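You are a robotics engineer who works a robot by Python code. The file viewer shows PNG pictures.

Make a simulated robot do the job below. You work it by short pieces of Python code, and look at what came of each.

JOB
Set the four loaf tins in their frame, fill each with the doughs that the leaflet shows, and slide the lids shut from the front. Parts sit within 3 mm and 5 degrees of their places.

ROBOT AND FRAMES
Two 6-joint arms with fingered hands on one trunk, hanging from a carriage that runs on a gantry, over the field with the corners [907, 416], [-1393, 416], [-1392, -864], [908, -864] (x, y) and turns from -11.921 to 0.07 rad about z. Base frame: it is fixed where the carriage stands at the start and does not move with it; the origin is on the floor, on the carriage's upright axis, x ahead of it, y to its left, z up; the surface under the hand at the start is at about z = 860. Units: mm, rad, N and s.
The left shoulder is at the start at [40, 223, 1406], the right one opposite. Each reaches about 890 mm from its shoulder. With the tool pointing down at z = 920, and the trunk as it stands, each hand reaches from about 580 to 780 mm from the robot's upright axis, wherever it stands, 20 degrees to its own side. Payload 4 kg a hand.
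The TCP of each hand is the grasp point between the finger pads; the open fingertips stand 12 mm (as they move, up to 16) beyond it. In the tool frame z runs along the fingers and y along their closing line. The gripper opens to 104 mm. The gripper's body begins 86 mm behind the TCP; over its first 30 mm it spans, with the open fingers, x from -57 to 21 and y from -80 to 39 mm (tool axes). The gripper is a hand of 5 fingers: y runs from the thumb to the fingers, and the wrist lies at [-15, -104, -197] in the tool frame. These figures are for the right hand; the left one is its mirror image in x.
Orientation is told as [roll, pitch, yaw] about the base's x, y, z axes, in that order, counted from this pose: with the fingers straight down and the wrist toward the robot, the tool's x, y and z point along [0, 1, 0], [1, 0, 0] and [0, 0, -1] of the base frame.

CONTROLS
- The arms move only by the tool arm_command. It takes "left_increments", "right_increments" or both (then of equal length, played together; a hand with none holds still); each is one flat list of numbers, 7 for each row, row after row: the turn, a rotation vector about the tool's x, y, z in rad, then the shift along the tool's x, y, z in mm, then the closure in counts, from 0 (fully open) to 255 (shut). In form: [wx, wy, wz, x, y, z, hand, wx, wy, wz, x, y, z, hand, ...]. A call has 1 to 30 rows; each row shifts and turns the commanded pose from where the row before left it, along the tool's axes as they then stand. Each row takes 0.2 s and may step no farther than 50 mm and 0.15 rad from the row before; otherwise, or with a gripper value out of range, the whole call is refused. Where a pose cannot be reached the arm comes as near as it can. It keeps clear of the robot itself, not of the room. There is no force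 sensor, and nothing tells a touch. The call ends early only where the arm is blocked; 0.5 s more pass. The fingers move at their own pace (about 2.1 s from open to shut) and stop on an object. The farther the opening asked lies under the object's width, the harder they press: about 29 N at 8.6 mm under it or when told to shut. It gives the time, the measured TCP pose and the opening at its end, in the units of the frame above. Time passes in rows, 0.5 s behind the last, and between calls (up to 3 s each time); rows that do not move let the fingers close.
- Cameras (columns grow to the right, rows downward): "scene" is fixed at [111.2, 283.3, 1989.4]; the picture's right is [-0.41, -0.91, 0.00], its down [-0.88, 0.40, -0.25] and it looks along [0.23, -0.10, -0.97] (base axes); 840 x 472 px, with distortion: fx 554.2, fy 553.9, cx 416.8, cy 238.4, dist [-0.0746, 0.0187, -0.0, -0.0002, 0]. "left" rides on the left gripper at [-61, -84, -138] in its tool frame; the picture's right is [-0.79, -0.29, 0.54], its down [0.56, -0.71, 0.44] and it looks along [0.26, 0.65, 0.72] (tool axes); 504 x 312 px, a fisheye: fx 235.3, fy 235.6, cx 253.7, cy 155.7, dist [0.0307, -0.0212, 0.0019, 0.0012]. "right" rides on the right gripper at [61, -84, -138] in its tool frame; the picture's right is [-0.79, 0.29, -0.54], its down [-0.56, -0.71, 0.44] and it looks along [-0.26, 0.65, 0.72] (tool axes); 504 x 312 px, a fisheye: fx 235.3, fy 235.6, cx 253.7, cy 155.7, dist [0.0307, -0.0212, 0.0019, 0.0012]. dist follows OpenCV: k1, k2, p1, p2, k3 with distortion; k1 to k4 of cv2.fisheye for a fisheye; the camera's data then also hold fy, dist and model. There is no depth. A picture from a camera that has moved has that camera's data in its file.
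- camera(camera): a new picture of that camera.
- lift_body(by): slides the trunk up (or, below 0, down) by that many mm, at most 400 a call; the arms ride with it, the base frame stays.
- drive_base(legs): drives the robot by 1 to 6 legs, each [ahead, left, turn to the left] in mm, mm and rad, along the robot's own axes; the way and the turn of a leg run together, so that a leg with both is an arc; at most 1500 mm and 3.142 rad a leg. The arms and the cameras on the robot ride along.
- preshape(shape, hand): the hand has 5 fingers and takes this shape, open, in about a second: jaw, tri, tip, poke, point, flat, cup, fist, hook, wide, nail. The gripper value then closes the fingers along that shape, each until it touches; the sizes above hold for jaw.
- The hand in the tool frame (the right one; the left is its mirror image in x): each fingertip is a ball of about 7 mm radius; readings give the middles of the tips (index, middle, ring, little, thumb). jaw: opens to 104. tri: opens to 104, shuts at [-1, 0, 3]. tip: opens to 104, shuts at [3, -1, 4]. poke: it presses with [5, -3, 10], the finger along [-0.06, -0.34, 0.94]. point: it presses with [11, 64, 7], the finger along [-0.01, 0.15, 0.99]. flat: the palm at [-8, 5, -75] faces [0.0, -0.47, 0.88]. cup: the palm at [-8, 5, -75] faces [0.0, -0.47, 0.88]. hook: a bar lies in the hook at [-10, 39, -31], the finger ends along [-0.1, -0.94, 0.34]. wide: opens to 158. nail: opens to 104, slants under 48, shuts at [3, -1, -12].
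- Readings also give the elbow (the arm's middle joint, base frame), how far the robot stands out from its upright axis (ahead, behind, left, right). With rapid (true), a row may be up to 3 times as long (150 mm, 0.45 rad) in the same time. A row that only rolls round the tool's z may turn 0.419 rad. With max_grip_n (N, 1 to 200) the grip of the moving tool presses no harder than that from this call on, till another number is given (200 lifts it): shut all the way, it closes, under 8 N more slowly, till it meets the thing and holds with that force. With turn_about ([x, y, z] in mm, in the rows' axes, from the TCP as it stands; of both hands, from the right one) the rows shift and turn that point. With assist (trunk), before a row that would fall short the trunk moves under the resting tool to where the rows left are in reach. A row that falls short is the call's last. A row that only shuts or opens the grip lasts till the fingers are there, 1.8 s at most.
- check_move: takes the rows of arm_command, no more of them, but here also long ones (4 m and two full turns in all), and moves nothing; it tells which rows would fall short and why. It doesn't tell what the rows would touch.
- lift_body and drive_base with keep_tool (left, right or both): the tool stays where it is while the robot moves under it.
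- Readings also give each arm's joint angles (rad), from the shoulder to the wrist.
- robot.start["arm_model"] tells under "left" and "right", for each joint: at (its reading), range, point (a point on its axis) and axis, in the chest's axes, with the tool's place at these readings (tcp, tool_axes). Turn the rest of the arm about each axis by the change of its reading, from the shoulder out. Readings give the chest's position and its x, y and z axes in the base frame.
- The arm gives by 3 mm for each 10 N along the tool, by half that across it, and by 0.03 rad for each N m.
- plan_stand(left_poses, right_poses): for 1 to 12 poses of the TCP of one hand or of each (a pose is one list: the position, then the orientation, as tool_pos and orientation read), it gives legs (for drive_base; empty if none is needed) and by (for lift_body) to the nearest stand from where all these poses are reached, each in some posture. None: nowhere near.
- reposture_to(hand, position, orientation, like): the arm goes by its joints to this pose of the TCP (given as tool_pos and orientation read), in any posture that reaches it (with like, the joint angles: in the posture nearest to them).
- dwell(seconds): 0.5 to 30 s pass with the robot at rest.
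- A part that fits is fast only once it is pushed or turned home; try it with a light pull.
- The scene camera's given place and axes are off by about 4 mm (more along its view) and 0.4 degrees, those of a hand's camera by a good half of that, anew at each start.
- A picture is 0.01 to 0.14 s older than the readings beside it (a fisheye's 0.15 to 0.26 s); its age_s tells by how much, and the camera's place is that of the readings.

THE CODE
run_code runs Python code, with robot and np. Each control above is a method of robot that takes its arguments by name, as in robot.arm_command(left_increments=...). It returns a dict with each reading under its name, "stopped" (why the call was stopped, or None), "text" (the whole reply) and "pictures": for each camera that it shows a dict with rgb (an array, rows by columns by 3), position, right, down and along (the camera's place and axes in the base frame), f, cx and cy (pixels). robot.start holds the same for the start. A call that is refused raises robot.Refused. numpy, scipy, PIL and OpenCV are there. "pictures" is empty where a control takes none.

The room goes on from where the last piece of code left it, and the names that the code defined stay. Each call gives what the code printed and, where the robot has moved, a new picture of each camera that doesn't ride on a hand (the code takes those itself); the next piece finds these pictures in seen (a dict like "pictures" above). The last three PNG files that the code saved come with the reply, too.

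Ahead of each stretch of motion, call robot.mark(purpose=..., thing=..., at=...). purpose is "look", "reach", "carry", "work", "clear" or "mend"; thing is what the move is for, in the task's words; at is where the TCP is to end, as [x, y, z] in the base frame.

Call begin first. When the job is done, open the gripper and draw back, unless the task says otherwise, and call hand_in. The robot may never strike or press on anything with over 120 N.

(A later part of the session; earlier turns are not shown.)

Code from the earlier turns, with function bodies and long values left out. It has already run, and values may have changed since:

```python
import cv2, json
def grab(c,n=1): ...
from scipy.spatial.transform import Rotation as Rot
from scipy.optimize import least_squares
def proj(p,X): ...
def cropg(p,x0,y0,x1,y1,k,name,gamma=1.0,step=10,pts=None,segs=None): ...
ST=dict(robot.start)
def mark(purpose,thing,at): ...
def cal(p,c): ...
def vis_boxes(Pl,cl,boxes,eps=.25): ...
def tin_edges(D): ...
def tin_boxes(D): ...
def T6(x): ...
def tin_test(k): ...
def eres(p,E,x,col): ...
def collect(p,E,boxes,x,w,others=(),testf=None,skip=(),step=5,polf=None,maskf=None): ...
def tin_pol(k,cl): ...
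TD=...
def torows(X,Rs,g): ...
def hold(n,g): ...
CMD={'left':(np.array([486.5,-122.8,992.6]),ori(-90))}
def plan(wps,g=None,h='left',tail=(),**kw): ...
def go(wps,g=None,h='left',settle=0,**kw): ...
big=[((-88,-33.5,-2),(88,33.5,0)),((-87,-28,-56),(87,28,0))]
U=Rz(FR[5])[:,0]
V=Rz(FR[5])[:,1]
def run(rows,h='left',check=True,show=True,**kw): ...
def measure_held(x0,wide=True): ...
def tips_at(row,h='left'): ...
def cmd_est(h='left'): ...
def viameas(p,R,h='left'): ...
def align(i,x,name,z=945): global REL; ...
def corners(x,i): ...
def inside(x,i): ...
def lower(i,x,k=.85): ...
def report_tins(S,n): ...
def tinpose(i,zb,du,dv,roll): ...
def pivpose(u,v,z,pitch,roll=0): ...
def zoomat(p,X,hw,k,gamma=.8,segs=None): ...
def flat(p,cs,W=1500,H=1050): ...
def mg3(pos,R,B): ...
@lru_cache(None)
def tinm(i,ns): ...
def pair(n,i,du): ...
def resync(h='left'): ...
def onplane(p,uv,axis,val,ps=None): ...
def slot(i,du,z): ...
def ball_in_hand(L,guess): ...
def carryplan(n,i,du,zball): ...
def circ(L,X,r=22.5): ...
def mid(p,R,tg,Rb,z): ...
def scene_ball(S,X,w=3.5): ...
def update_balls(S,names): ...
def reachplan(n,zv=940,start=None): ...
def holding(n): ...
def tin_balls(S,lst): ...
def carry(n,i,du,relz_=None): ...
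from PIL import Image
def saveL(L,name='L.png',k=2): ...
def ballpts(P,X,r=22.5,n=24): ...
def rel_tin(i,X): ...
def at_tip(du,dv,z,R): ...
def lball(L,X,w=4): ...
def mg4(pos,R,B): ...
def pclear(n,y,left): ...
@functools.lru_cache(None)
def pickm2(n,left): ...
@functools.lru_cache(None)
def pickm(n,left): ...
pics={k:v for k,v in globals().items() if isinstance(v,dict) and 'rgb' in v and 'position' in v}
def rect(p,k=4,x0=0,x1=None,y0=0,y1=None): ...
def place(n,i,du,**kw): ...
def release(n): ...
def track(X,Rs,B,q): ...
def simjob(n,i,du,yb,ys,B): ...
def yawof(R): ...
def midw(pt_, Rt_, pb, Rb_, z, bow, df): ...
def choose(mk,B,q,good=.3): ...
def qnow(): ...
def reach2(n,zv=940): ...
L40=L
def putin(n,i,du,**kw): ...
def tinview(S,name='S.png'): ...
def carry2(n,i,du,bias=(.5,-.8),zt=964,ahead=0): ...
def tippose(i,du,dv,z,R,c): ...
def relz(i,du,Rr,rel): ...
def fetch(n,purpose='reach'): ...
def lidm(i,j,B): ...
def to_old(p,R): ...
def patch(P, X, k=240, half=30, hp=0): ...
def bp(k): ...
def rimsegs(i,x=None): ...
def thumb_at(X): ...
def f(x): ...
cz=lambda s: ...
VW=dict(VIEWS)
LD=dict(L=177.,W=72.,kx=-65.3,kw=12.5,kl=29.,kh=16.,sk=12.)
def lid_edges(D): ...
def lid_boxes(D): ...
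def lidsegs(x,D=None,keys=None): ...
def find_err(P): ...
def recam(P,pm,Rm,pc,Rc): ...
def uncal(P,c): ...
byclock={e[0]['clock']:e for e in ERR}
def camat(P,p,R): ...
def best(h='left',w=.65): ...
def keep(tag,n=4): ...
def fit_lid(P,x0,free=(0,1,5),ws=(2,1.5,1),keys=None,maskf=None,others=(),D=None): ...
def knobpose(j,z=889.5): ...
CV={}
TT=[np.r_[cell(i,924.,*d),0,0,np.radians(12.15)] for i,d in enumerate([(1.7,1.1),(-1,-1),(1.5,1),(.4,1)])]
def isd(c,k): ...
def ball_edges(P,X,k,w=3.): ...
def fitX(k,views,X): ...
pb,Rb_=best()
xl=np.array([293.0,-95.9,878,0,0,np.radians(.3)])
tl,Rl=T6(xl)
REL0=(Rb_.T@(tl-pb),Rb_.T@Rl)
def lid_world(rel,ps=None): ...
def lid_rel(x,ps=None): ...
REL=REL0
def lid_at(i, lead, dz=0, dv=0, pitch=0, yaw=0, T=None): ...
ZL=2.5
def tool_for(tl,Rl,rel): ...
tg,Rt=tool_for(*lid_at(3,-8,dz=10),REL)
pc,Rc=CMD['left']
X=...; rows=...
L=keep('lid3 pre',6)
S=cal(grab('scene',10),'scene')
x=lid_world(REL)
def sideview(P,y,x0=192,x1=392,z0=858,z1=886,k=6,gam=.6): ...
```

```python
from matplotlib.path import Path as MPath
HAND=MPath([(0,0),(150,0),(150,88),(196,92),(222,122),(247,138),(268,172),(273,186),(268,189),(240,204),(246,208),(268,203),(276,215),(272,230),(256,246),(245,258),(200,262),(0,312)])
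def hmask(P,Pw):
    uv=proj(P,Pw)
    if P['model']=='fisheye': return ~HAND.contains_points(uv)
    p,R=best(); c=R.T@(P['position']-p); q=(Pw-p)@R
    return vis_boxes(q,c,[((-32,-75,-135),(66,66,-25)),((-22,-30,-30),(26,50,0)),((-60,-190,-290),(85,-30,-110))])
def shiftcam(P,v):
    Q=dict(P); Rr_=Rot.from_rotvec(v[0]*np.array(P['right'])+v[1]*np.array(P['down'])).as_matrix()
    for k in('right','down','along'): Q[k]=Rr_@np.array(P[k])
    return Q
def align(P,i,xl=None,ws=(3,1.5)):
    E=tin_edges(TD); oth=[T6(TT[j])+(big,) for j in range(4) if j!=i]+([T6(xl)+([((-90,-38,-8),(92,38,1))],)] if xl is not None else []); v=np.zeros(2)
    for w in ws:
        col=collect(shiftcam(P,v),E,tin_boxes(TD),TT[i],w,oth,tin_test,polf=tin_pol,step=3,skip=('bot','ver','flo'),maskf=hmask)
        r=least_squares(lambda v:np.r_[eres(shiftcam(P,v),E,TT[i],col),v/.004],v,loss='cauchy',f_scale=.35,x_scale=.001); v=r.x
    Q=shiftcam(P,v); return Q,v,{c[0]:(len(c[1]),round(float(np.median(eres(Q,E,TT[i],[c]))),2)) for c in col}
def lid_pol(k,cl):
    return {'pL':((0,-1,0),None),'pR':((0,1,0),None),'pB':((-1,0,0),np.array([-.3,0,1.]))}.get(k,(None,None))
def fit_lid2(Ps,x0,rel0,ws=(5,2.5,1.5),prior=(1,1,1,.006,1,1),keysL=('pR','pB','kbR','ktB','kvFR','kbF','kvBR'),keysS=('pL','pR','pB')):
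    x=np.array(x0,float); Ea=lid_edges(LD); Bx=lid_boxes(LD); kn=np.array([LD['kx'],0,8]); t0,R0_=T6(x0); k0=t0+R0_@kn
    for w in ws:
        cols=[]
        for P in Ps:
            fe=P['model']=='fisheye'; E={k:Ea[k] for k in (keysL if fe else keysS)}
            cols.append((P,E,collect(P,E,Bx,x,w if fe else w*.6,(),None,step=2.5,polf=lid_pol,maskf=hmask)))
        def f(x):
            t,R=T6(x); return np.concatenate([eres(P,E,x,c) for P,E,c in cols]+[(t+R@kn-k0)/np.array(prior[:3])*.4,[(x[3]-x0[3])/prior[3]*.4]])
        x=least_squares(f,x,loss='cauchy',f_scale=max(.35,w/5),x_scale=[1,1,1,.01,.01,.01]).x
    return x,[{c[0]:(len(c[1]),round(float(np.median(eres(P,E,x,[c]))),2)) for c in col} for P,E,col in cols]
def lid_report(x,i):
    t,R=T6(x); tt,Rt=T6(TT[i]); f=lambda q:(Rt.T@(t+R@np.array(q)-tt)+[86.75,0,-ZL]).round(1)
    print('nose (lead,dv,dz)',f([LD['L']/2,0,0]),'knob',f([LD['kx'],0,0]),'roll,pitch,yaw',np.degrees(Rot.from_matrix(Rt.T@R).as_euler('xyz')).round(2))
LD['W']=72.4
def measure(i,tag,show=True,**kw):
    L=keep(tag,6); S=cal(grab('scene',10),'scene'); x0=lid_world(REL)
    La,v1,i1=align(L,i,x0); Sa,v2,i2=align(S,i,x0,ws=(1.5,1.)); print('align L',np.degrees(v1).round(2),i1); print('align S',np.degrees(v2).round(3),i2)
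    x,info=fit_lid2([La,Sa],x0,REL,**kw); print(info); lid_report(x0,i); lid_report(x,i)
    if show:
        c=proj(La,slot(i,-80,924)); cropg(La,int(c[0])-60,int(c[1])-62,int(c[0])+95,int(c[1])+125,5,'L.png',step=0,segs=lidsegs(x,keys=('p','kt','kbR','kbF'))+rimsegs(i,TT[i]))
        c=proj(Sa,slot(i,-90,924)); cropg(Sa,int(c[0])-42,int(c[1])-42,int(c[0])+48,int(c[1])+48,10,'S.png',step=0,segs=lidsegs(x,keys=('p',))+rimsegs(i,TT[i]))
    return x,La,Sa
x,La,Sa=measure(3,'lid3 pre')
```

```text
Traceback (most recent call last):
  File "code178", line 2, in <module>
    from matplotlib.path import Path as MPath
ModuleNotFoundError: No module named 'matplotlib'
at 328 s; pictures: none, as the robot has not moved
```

```python
HANDM=np.zeros((312,504),np.uint8); cv2.fillPoly(HANDM,[np.array([(0,0),(150,0),(150,88),(196,92),(222,122),(247,138),(268,172),(273,186),(268,189),(240,204),(246,208),(268,203),(276,215),(272,230),(256,246),(245,258),(200,262),(0,312)],np.int32)],1)
def hmask(P,Pw):
    uv=proj(P,Pw)
    if P['model']=='fisheye': return HANDM[np.clip(np.round(uv[:,1]).astype(int),0,311),np.clip(np.round(uv[:,0]).astype(int),0,503)]==0
    p,R=best(); c=R.T@(P['position']-p); q=(Pw-p)@R
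    return vis_boxes(q,c,[((-32,-75,-135),(66,66,-25)),((-22,-30,-30),(26,50,0)),((-60,-190,-290),(85,-30,-110))])
def shiftcam(P,v):
    Q=dict(P); Rr_=Rot.from_rotvec(v[0]*np.array(P['right'])+v[1]*np.array(P['down'])).as_matrix()
    for k in('right','down','along'): Q[k]=Rr_@np.array(P[k])
    return Q
def align(P,i,xl=None,ws=(3,1.5)):
    E=tin_edges(TD); oth=[T6(TT[j])+(big,) for j in range(4) if j!=i]+([T6(xl)+([((-90,-38,-8),(92,38,1))],)] if xl is not None else []); v=np.zeros(2)
    for w in ws:
        col=collect(shiftcam(P,v),E,tin_boxes(TD),TT[i],w,oth,tin_test,polf=tin_pol,step=3,skip=('bot','ver','flo'),maskf=hmask)
        r=least_squares(lambda v:np.r_[eres(shiftcam(P,v),E,TT[i],col),v/.004],v,loss='cauchy',f_scale=.35,x_scale=.001); v=r.x
    Q=shiftcam(P,v); return Q,v,{c[0]:(len(c[1]),round(float(np.median(eres(Q,E,TT[i],[c]))),2)) for c in col}
def lid_pol(k,cl):
    return {'pL':((0,-1,0),None),'pR':((0,1,0),None),'pB':((-1,0,0),np.array([-.3,0,1.]))}.get(k,(None,None))
def fit_lid2(Ps,x0,rel0,ws=(5,2.5,1.5),prior=(1,1,1,.006,1,1),keysL=('pR','pB','kbR','ktB','kvFR','kbF','kvBR'),keysS=('pL','pR','pB')):
    x=np.array(x0,float); Ea=lid_edges(LD); Bx=lid_boxes(LD); kn=np.array([LD['kx'],0,8]); t0,R0_=T6(x0); k0=t0+R0_@kn
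    for w in ws:
        cols=[]
        for P in Ps:
            fe=P['model']=='fisheye'; E={k:Ea[k] for k in (keysL if fe else keysS)}
            cols.append((P,E,collect(P,E,Bx,x,w if fe else w*.6,(),None,step=2.5,polf=lid_pol,maskf=hmask)))
        def f(x):
            t,R=T6(x); return np.concatenate([eres(P,E,x,c) for P,E,c in cols]+[(t+R@kn-k0)/np.array(prior[:3])*.4,[(x[3]-x0[3])/prior[3]*.4]])
        x=least_squares(f,x,loss='cauchy',f_scale=max(.35,w/5),x_scale=[1,1,1,.01,.01,.01]).x
    return x,[{c[0]:(len(c[1]),round(float(np.median(eres(P,E,x,[c]))),2)) for c in col} for P,E,col in cols]
def lid_report(x,i):
    t,R=T6(x); tt,Rt=T6(TT[i]); f=lambda q:(Rt.T@(t+R@np.array(q)-tt)+[86.75,0,-ZL]).round(1)
    print('nose (lead,dv,dz)',f([LD['L']/2,0,0]),'knob',f([LD['kx'],0,0]),'roll,pitch,yaw',np.degrees(Rot.from_matrix(Rt.T@R).as_euler('xyz')).round(2))
LD['W']=72.4
def measure(i,tag,show=True,**kw):
    L=keep(tag,6); S=cal(grab('scene',10),'scene'); x0=lid_world(REL)
    La,v1,i1=align(L,i,x0); Sa,v2,i2=align(S,i,x0,ws=(1.5,1.)); print('align L',np.degrees(v1).round(2),i1); print('align S',np.degrees(v2).round(3),i2)
    x,info=fit_lid2([La,Sa],x0,REL,**kw); print(info); lid_report(x0,i); lid_report(x,i)
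    if show:
        c=proj(La,slot(i,-80,924)); cropg(La,int(c[0])-60,int(c[1])-62,int(c[0])+95,int(c[1])+125,5,'L.png',step=0,segs=lidsegs(x,keys=('p','kt','kbR','kbF'))+rimsegs(i,TT[i]))
        c=proj(Sa,slot(i,-90,924)); cropg(Sa,int(c[0])-42,int(c[1])-42,int(c[0])+48,int(c[1])+48,10,'S.png',step=0,segs=lidsegs(x,keys=('p',))+rimsegs(i,TT[i]))
    return x,La,Sa
x,La,Sa=measure(3,'lid3 pre')
```

```text
align L [0.08 0.03] {'rimoL': (47, -0.02), 'rimiL': (41, -0.19), 'rimuR': (38, 0.07), 'rimoB': (22, -0.01)}
align S [ 0.012 -0.007] {'rimuL': (57, 0.01), 'rimoR': (57, 0.01), 'rimiR': (56, 0.01), 'rimoB': (22, -0.29), 'rimoF': (22, 0.21)}
[{'pR': (70, -0.08), 'pB': (21, -0.1), 'kvFR': (4, -0.9), 'kvBR': (5, 0.15)}, {'pL': (32, 0.09), 'pR': (33, -0.01), 'pB': (28, 0.01)}]
nose (lead,dv,dz) [-8.4 -0.2  9.6] knob [-162.2   -0.     9.6] roll,pitch,yaw [-0.01  0.01 -0.07]
nose (lead,dv,dz) [-8.8  2.9  8.1] knob [-162.5   -0.1    5.8] roll,pitch,yaw [ 0.18 -0.85  1.1 ]
at 328 s; pictures: L.png, S.png
```

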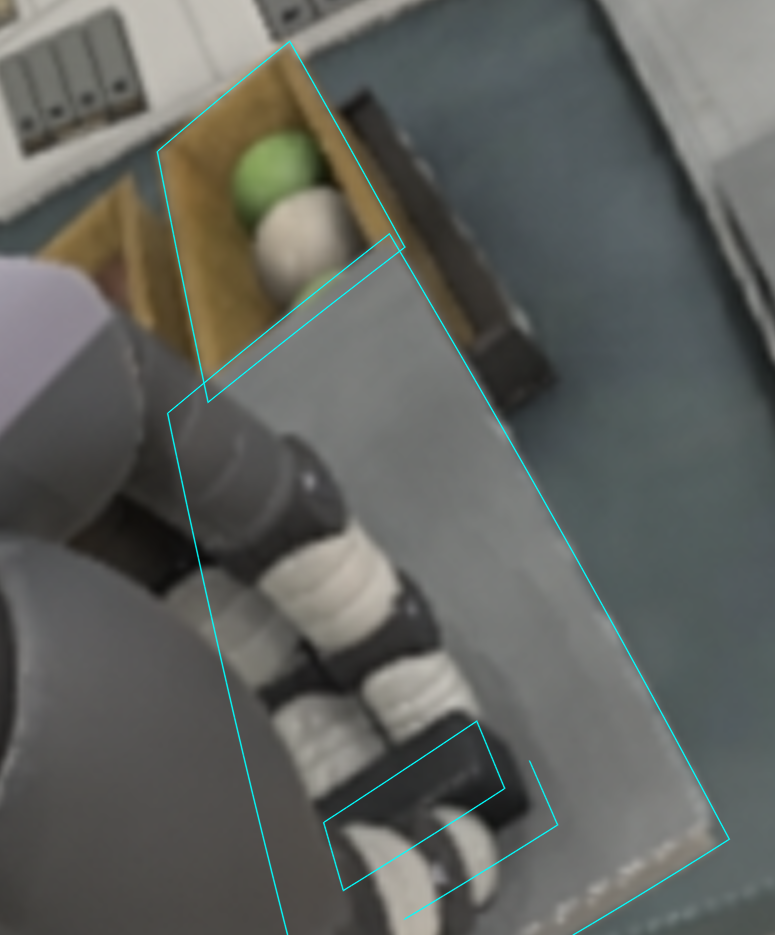

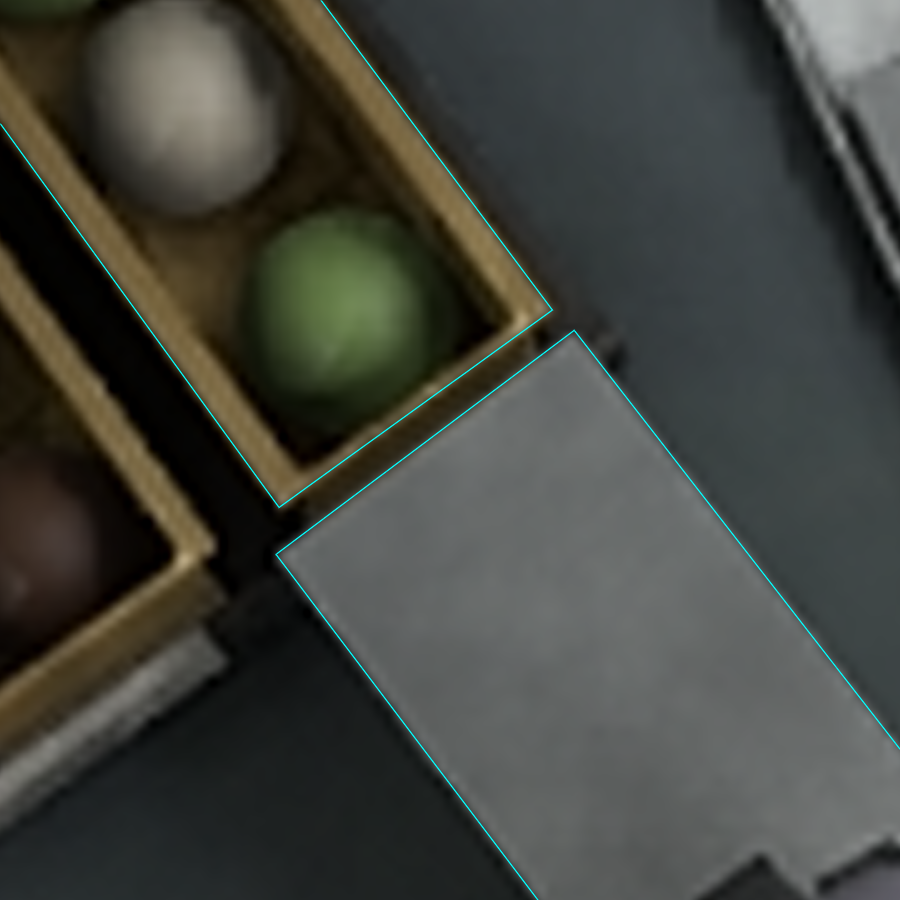

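```python
def lid_pol(k,cl):
    fe=np.linalg.norm(cl)<400
    return {'pL':((0,-1,0),None),'pR':((0,1,0),np.array([1.3,-.6,-.4]) if fe else None),'pB':((-1,0,0),np.array([-.3,0,1.]))}.get(k,(None,None))
def hmask2(P,Pw): return hmask(P,Pw)
def fit_lid2(Ps,x0,ws=(5,2.5,1.5),prior=(.25,.25,.12,.002),keysL=('pR','pB'),keysS=('pL','pR','pB'),xs=None):
    x=np.array(x0 if xs is None else xs,float); Ea=lid_edges(LD); Bx=lid_boxes(LD); kn=np.array([LD['kx'],0,8]); t0,R0_=T6(x0); k0=t0+R0_@kn
    for w in ws:
        cols=[]
        for P in Ps:
            fe=P['model']=='fisheye'; E={k:Ea[k].copy() for k in (keysL if fe else keysS)}
            if fe and 'pR' in E: E['pR'][1][0]=25
            cols.append((P,E,collect(P,E,Bx,x,w if fe else w*.6,(),None,step=2.5,polf=lid_pol,maskf=hmask)))
        def f(x):
            t,R=T6(x); return np.concatenate([eres(P,E,x,c) for P,E,c in cols])
        def g(x):
            t,R=T6(x); r=f(x); s=max(.35,w/5); return np.r_[np.sign(r)*s*np.sqrt(np.log1p((r/s)**2)),(t+R@kn-k0)/np.array(prior[:3])*.4,(x[3]-x0[3])/prior[3]*.4]
        x=least_squares(g,x,x_scale=[1,1,1,.01,.01,.01]).x
    return x,[{c[0]:(len(c[1]),round(float(np.median(eres(P,E,x,[c]))),2)) for c in col} for P,E,col in cols]
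def showfit(x,La,Sa,i):
    c=proj(La,slot(i,-80,924)); cropg(La,200,50,350,250,5,'L.png',step=0,segs=lidsegs(x,keys=('p','kt','kbR','kbF'))+rimsegs(i,TT[i]))
    c=proj(Sa,slot(i,-90,924)); cropg(Sa,int(c[0])-42,int(c[1])-42,int(c[0])+48,int(c[1])+48,10,'S.png',step=0,segs=lidsegs(x,keys=('p',))+rimsegs(i,TT[i]))
x0=lid_world(REL)
x,info=fit_lid2([La,Sa],x0); print(info); lid_report(x,3); showfit(x,La,Sa,3)
xs_,info=fit_lid2([Sa],x0); print(info); lid_report(xs_,3)
xs_,info=fit_lid2([La],x0); print(info); lid_report(xs_,3)
```

```text
[{'pR': (45, -0.24), 'pB': (21, -0.06)}, {'pL': (32, 0.07), 'pR': (33, 0.07), 'pB': (28, 0.09)}]
nose (lead,dv,dz) [-8.7  3.   8. ] knob [-162.4   -0.6    9.5] roll,pitch,yaw [0.02 0.58 1.35]
[{'pL': (32, 0.0), 'pR': (33, -0.0), 'pB': (28, -0.02)}]
nose (lead,dv,dz) [-8.6  3.   7. ] knob [-162.3   -0.     9.6] roll,pitch,yaw [-0.01  0.95  1.11]
[{'pR': (45, -0.02), 'pB': (22, -0.01)}]
nose (lead,dv,dz) [-8.5  1.7  8. ] knob [-162.2   -0.6    9.6] roll,pitch,yaw [-0.01  0.58  0.85]
at 328 s; pictures: L.png, S.png
```

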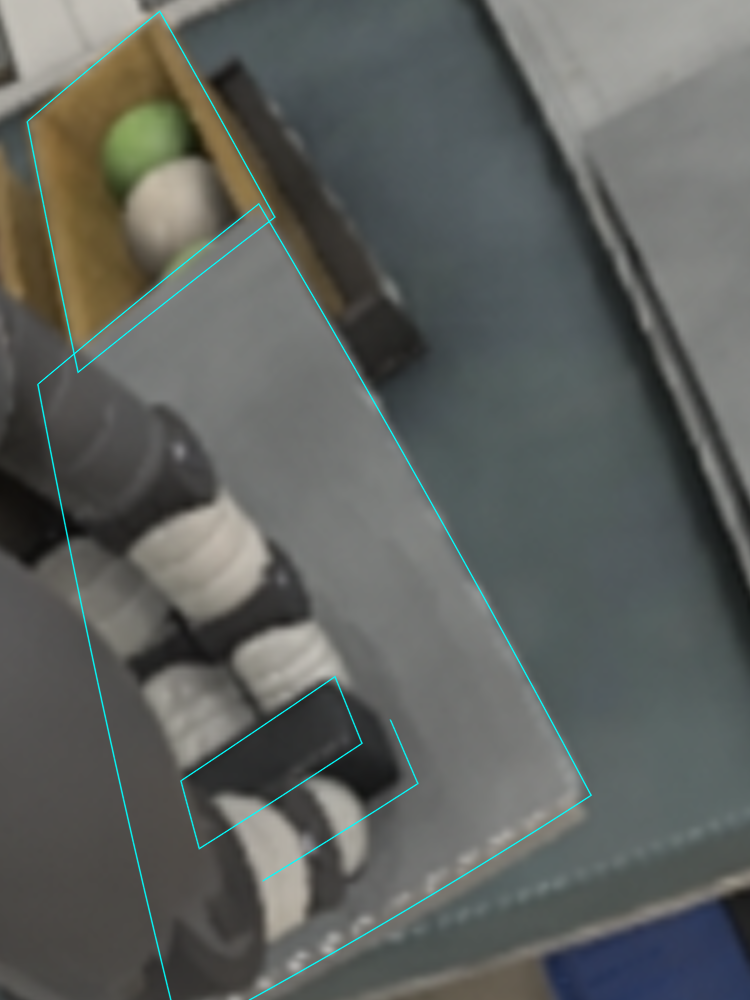

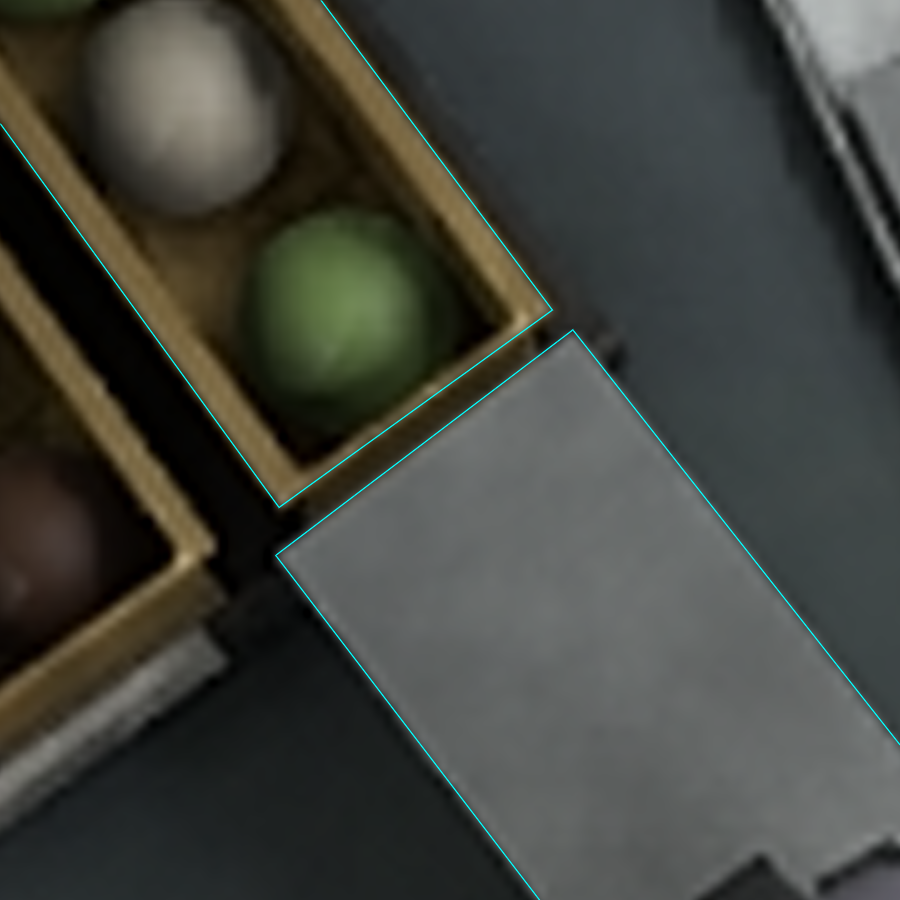

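```python
def lid_from(i,nose,knob,roll=0):
    tt,Rt=T6(TT[i]); a=np.array(nose,float)-[86.75,0,-ZL]; b=np.array(knob,float)-[86.75,0,-ZL]; d=a-b
    Rl=Rt@Rot.from_euler('xyz',[roll,-np.arctan2(d[2],np.hypot(*d[:2])),np.arctan2(d[1],d[0])]).as_matrix(); return tt+Rt@a-Rl@[LD['L']/2,0,0],Rl
def relcmd(tl,Rl): pc,Rc=CMD['left']; return Rc.T@(tl-pc),Rc.T@Rl
RELC=relcmd(*lid_from(3,(-8.6,2.8,8.0),(-162.4,-.1,10.3)))
def tool_lid(i,lead,dzn=0,dzk=0,dv=0,dvk=None): return tool_for(*lid_from(i,(lead,dv,dzn),(lead-153.8,dv if dvk is None else dvk,dzk)),RELC)
w1=tool_lid(3,3.5,5,6); w2=tool_lid(3,4.5,-1,0)
rows,X,Rs=plan([w1+(3,),w2],255,v=7,v0=6,v1=2,acc=3); print(X.round(1).tolist())
mark('carry','lid',w2[0]); run(rows+hold(2,255))
REL=RELC
def measure(i,tag,**kw):
    L=keep(tag,6); S=cal(grab('scene',10),'scene'); x0=lid_world(RELC,CMD['left'])
    La,v1,i1=align(L,i,x0); Sa,v2,i2=align(S,i,x0,ws=(1.5,1.)); print('align L',np.degrees(v1).round(2),i1); print('align S',np.degrees(v2).round(3),i2)
    lid_report(x0,i)
    for Ps in ([La,Sa],[Sa],[La]):
        x,info=fit_lid2(Ps,x0,prior=(.5,.5,.12,.002),**kw); lid_report(x,i)
        if len(Ps)==2: xx=x; print(info)
    showfit(xx,La,Sa,i); return xx,La,Sa
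x,La,Sa=measure(3,'lid3 on rim')
cropg(La,215,70,285,130,12,'L2.png',step=0)
```

```text
[[182.3, 247.1, 949.0], [186.2, 248.0, 947.6], [192.2, 249.4, 945.3], [194.6, 249.9, 941.0], [194.9, 250.0, 938.7]]
t 329.6 L [195.4, 250.3, 938.2] [ 0.06 -5.56 10.89] w 13.8 q [-0.201  0.489  1.831 -0.209 -1.306  1.215]
   rows 6 meas-cmd [ 0.5  0.3 -0.5] [ 0.05 -0.11 -0.04]
align L [ 0.   -0.04] {'rimoL': (36, -0.04), 'rimiL': (42, -0.14), 'rimuR': (41, 0.35), 'rimoB': (22, -0.11)}
align S [-0.012  0.011] {'rimuL': (55, 0.0), 'rimoR': (55, 0.0), 'rimiR': (55, 0.0), 'rimoB': (22, 0.01)}
nose (lead,dv,dz) [ 4.5  0.  -1. ] knob [-149.3    0.    -0. ] roll,pitch,yaw [ 0.    0.37 -0.  ]
nose (lead,dv,dz) [4.2 2.4 1.4] knob [-149.6   -0.3   -0. ] roll,pitch,yaw [ 0.05 -0.51  1.01]
[{'pR': (45, -0.44), 'pB': (20, -0.12)}, {'pL': (32, 0.16), 'pR': (33, 0.07), 'pB': (28, 0.08)}]
nose (lead,dv,dz) [4.4 2.3 0.4] knob [-149.4    0.2    0. ] roll,pitch,yaw [-0.   -0.15  0.79]
nose (lead,dv,dz) [4.6 0.2 1.3] knob [-149.2   -0.3   -0. ] roll,pitch,yaw [ 0.02 -0.48  0.19]
at 330 s; pictures: scene, L.png, S.png, L2.png
```

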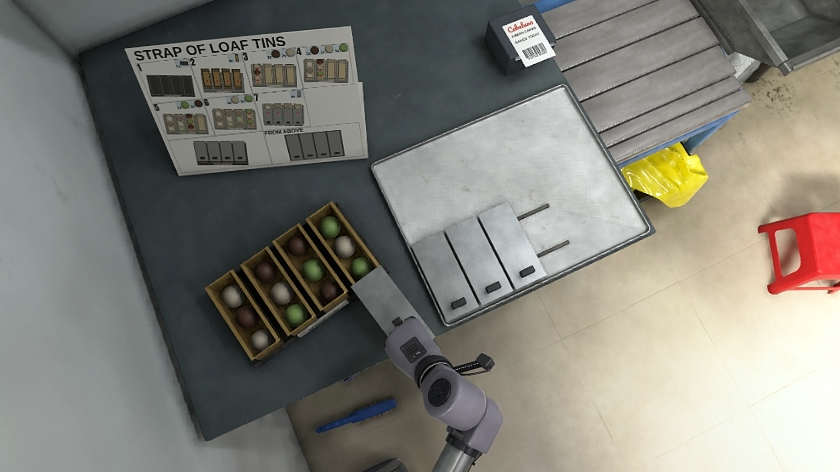

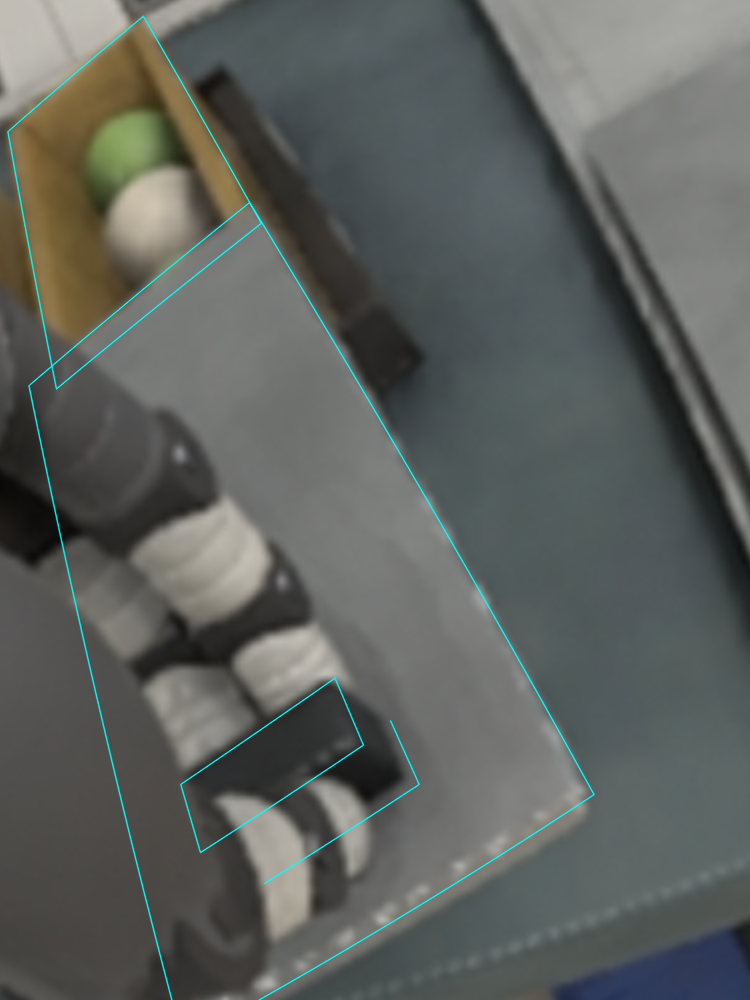

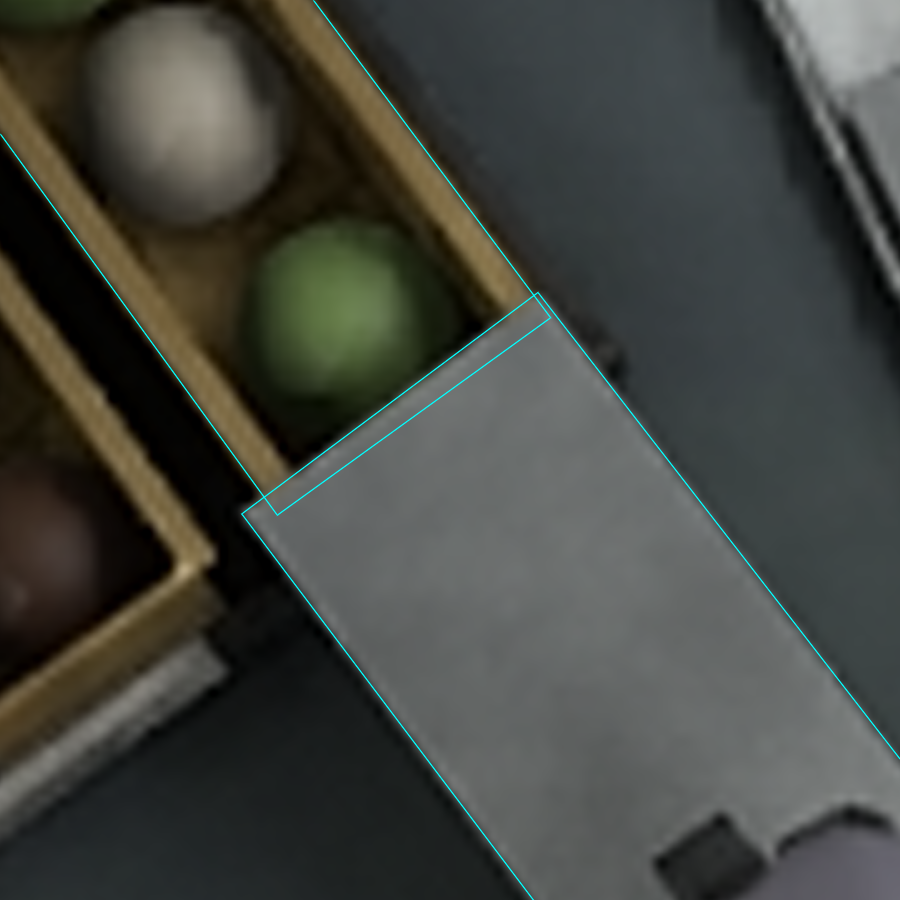

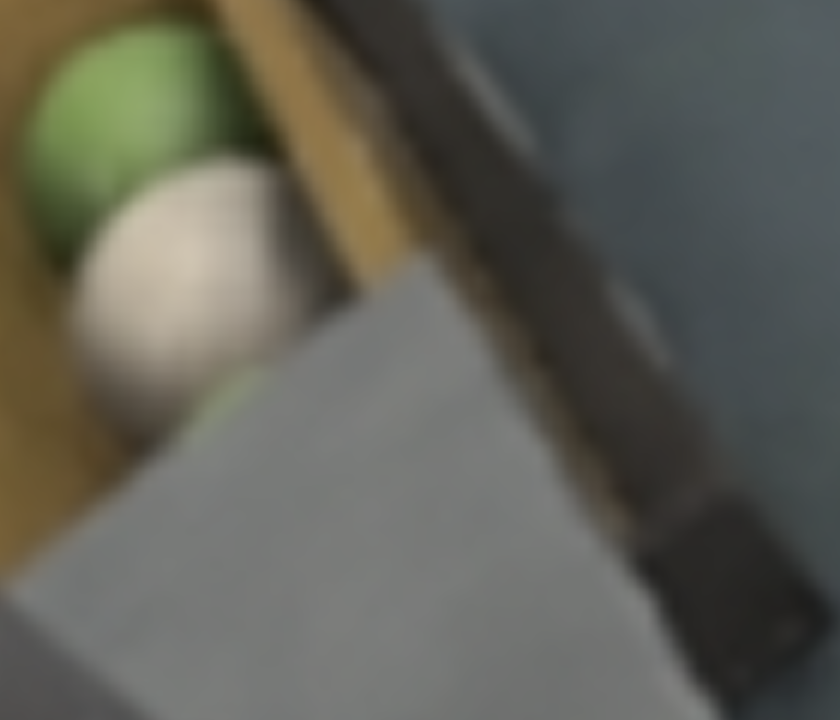

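```python
RELC=relcmd(*lid_from(3,(4.4,2.3,-.6),(-149.4,0,0)))
w1=tool_lid(3,4.4,3.4,1.5,dv=1.8,dvk=0); w2=tool_lid(3,4.4,3.4,1.5); w3_=tool_lid(3,4.6,-.3,0)
X,Rs=zip(CMD['left'],w1,w2,w2,w3_); rows=torows(np.array(X),np.array(Rs),255)
run(rows+hold(2,255)); print(ST['left_fingertips'])
x,La,Sa=measure(3,'lid3 on rim 2')
cropg(La,215,70,285,130,12,'L2.png',step=0)
```

```text
t 330.9 L [195.1, 249.8, 938.1] [-0.11 -5.44 10.2 ] w 13.8 q [-0.208  0.494  1.836 -0.202 -1.292  1.211]
   rows 6 meas-cmd [ 0.  -0.2 -0.6] [-0.16  0.08  0.12]
[[-6.6, 12.9, 2.3], [10.3, 13.3, 2.7], [27.4, -4.7, -65.3], [43.2, -6.7, -69.8], [-1.6, -8.1, 0.4]]
align L [-0.03  0.06] {'rimoL': (31, -0.09), 'rimiL': (35, -0.29), 'rimuR': (34, 0.2), 'rimoB': (22, -0.01)}
align S [-0.012  0.013] {'rimuL': (55, 0.0), 'rimoR': (55, 0.0), 'rimiR': (55, 0.0), 'rimoB': (22, 0.01)}
nose (lead,dv,dz) [ 4.6  0.  -0.3] knob [-149.2   -0.    -0. ] roll,pitch,yaw [ 0.    0.11 -0.  ]
nose (lead,dv,dz) [3.8 1.4 1.3] knob [-149.9   -0.8   -0. ] roll,pitch,yaw [ 0.04 -0.49  0.82]
[{'pR': (45, -0.23), 'pB': (20, -0.09)}, {'pL': (31, 0.17), 'pR': (33, 0.07), 'pB': (28, 0.1)}]
nose (lead,dv,dz) [ 4.3  1.2 -1.4] knob [-149.5   -0.1    0. ] roll,pitch,yaw [-0.    0.52  0.51]
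nose (lead,dv,dz) [ 4.7 -0.1  1. ] knob [-149.1   -0.7   -0. ] roll,pitch,yaw [ 0.02 -0.36  0.24]
at 331 s; pictures: scene, L.png, S.png, L2.png
```

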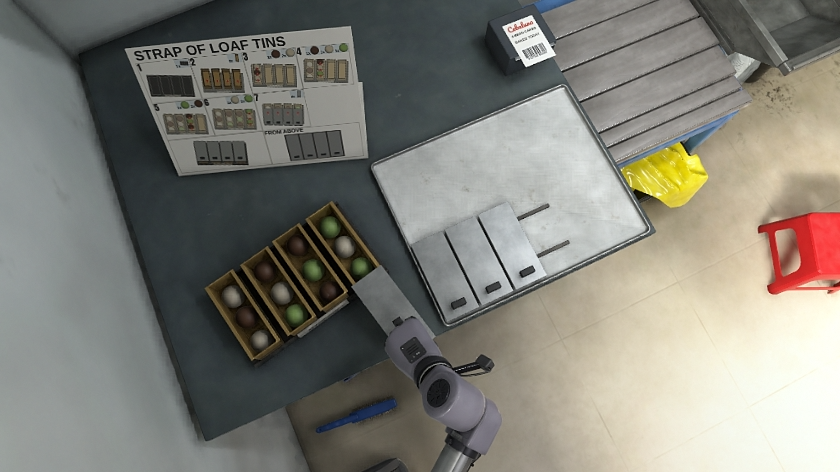

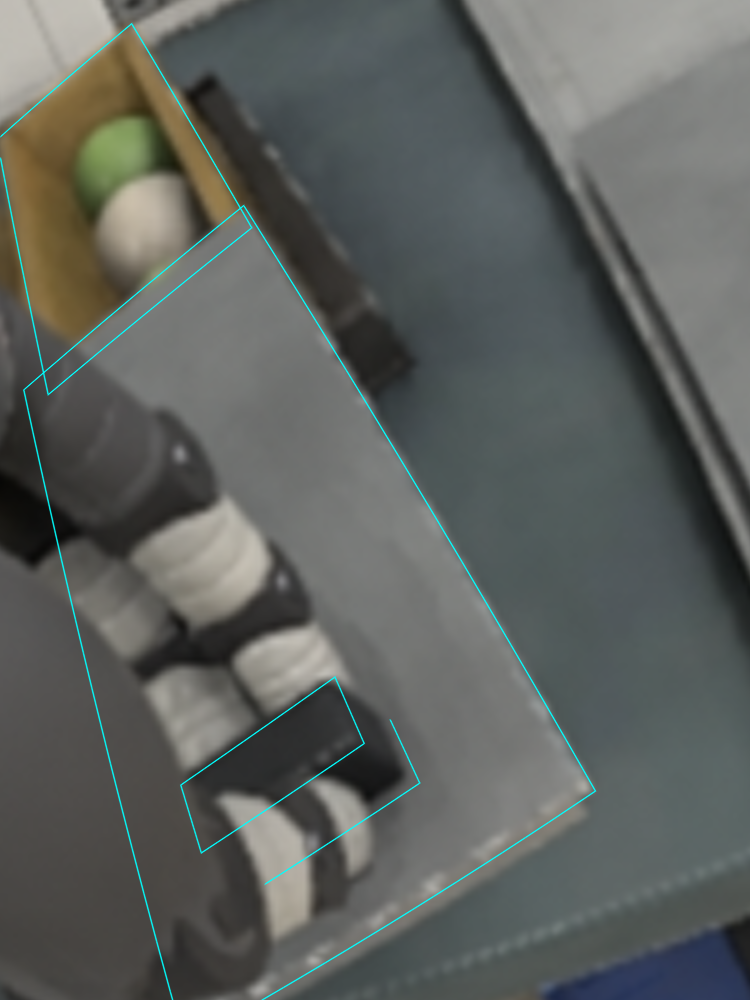

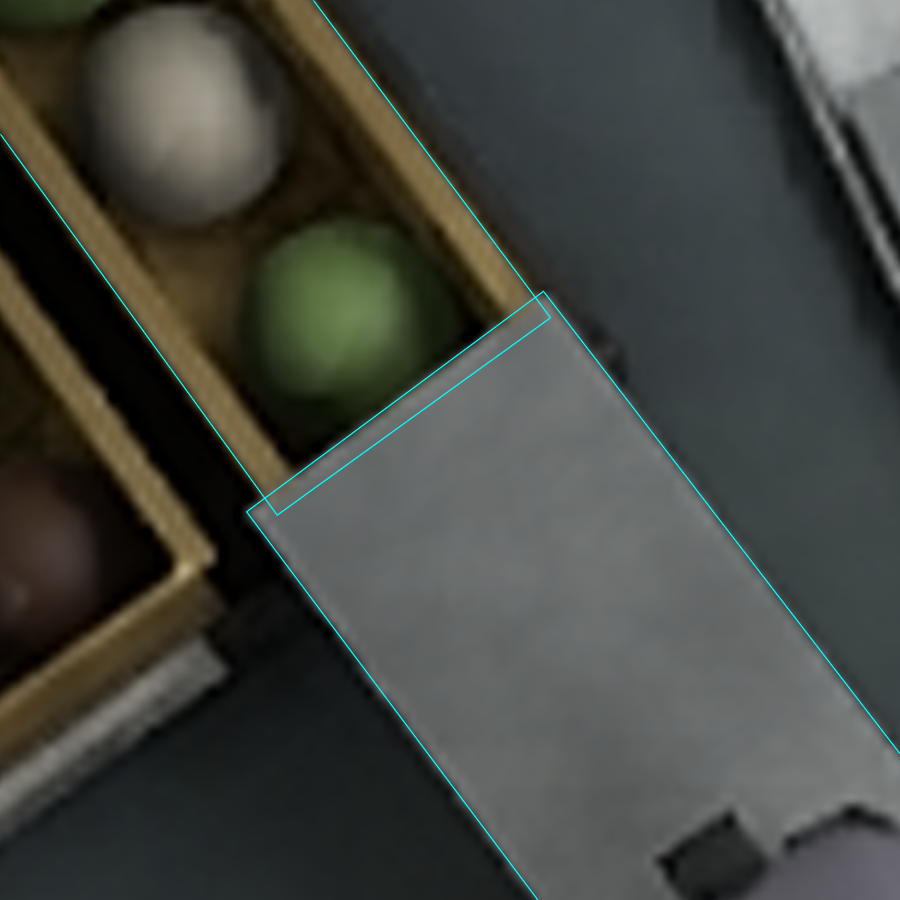

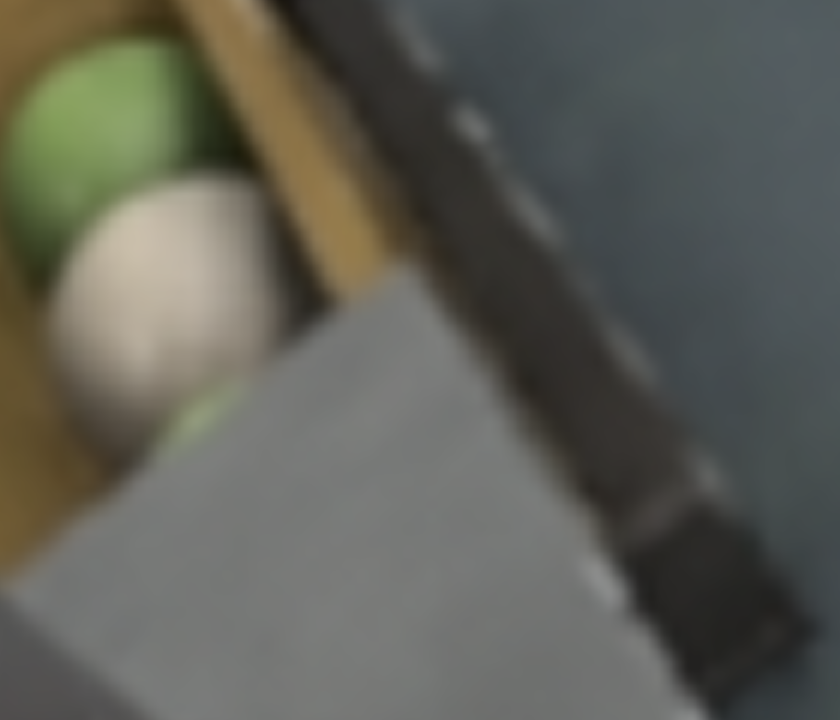

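```python
RELC=relcmd(*lid_from(3,(4.3,1.1,-.3),(-149.5,0,0)))
ws_=[CMD['left'],tool_lid(3,6.3,-.3,0,dv=-.2,dvk=0),tool_lid(3,9.5,-.3,0,dv=-.3,dvk=0),tool_lid(3,13.5,-.3,0,dv=-.3,dvk=0)]
X,Rs=zip(*ws_); rows=torows(np.array(X),np.array(Rs),255)
mark('work','lid',tool_lid(3,175.5)[0]); run(rows+hold(2,255)); print(ST['left_fingertips'])
x,La,Sa=measure(3,'lid3 engage')
cropg(La,215,70,285,130,12,'L2.png',step=0)
```

```text
t 332.0 L [204.1, 251.6, 937.7] [ 0.   -5.5   9.51] w 13.6 q [-0.197  0.517  1.817 -0.178 -1.276  1.208]
   rows 5 meas-cmd [ 0.  -0.4 -1. ] [-0.04  0.04 -0.04]
[[-6.6, 12.9, 2.3], [10.3, 13.3, 2.7], [27.4, -4.7, -65.3], [43.2, -6.7, -69.8], [-1.6, -8.1, 0.4]]
align L [-0.01 -0.  ] {'rimoL': (24, -0.1), 'rimiL': (35, 0.0), 'rimuR': (40, 0.01), 'rimoB': (21, 0.02)}
align S [-0.01  0.01] {'rimuL': (52, -0.0), 'rimoR': (52, -0.0), 'rimiR': (52, -0.0), 'rimoB': (22, 0.01)}
nose (lead,dv,dz) [13.5 -0.3 -0.3] knob [-140.3   -0.    -0. ] roll,pitch,yaw [ 0.    0.11 -0.11]
nose (lead,dv,dz) [12.9 -0.2  0.8] knob [-140.9   -0.7   -0. ] roll,pitch,yaw [ 0.03 -0.32  0.19]
[{'pR': (45, -0.2), 'pB': (20, -0.03)}, {'pL': (31, 0.09), 'pR': (32, 0.04), 'pB': (28, 0.1)}]
nose (lead,dv,dz) [13.3 -0.4 -1.1] knob [-140.5   -0.1    0. ] roll,pitch,yaw [-0.    0.42 -0.1 ]
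nose (lead,dv,dz) [13.5 -1.   0.7] knob [-140.2   -0.6   -0. ] roll,pitch,yaw [ 0.01 -0.28 -0.14]
at 332 s; pictures: scene, L.png, S.png, L2.png
```

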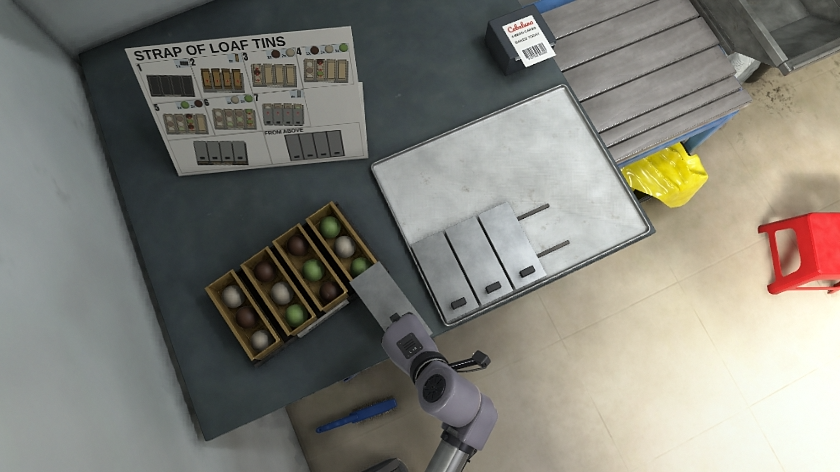

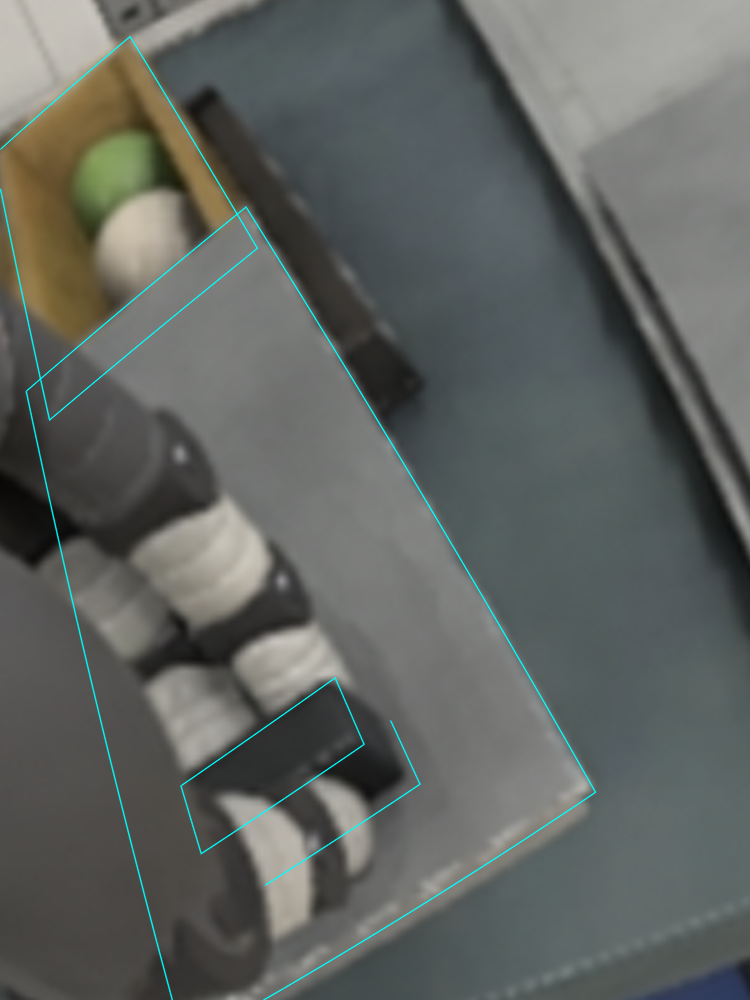

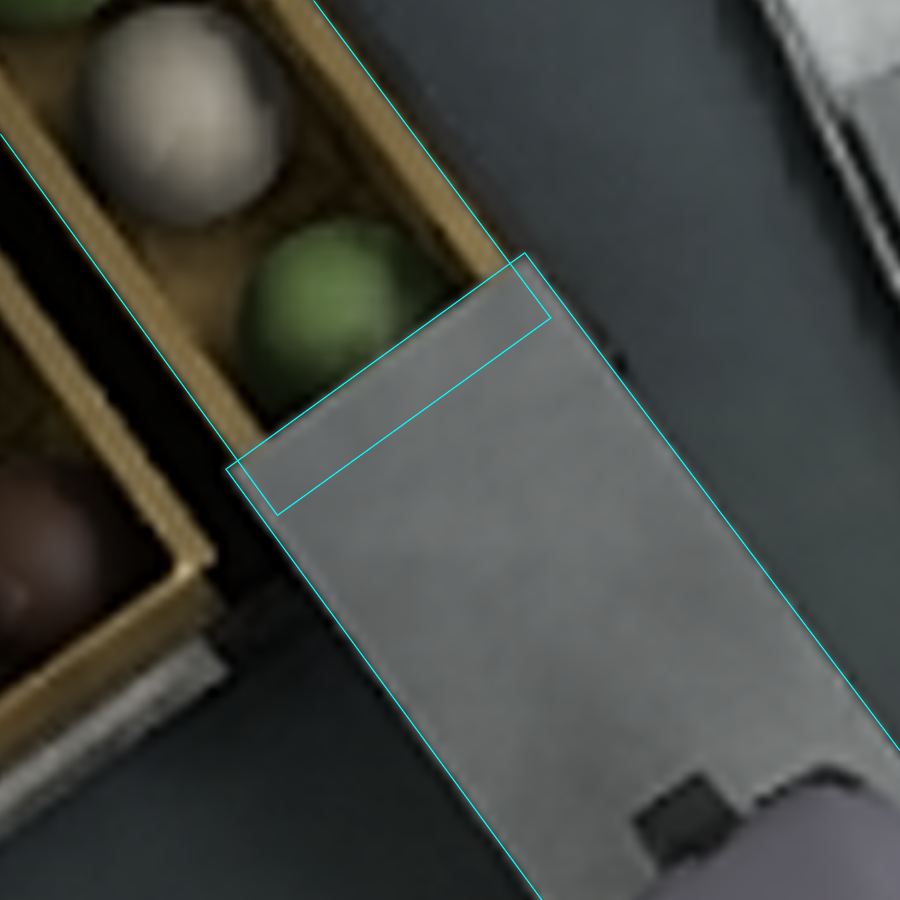

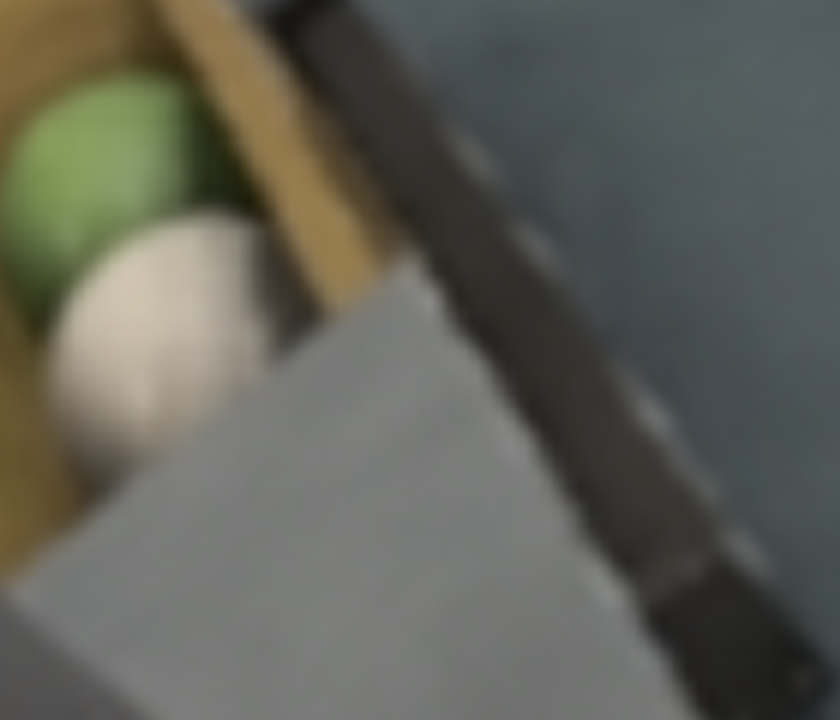

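```python
go([tool_lid(3,55,-.2,0,dv=-.2,dvk=0)],255,v=10,v0=6,v1=6,acc=3,settle=2); print(ST['left_fingertips'])
x,La,Sa=measure(3,'lid3 third')
```

```text
t 333.9 L [246.1, 260.3, 939.2] [ 0.   -5.5   9.51] w 13.6 q [-0.126  0.579  1.7   -0.103 -1.22   1.19 ]
   rows 8 meas-cmd [ 1.5 -0.4  0.5] [-0.05  0.08 -0.08]
[[-6.6, 12.9, 2.3], [10.3, 13.3, 2.7], [27.4, -4.7, -65.3], [43.2, -6.7, -69.8], [0.1, -8.9, 0.8]]
align L [-0.07  0.05] {'rimoL': (10, 0.0), 'rimiL': (16, -0.65), 'rimuR': (30, 0.18), 'rimoB': (22, -0.2), 'rimiB': (5, 1.24)}
align S [-0.006  0.01 ] {'rimuL': (38, 0.01), 'rimoR': (38, -0.04), 'rimiR': (38, 0.01), 'rimoB': (22, 0.01)}
nose (lead,dv,dz) [55.  -0.2 -0.2] knob [-98.8  -0.   -0. ] roll,pitch,yaw [ 0.    0.07 -0.07]
nose (lead,dv,dz) [55.3 -1.3  0.5] knob [-98.4  -0.6  -0. ] roll,pitch,yaw [ 0.03 -0.21 -0.26]
[{'pR': (45, -0.17), 'pB': (11, -0.11)}, {'pL': (28, 0.18), 'pR': (29, 0.07), 'pB': (28, -0.01)}]
nose (lead,dv,dz) [55.  -1.1  2. ] knob [-98.8  -0.2   0. ] roll,pitch,yaw [-0.   -0.73 -0.35]
nose (lead,dv,dz) [55.  -2.4  0.9] knob [-98.8  -0.4  -0. ] roll,pitch,yaw [ 0.02 -0.35 -0.74]
at 334 s; pictures: scene, L.png, S.png
```

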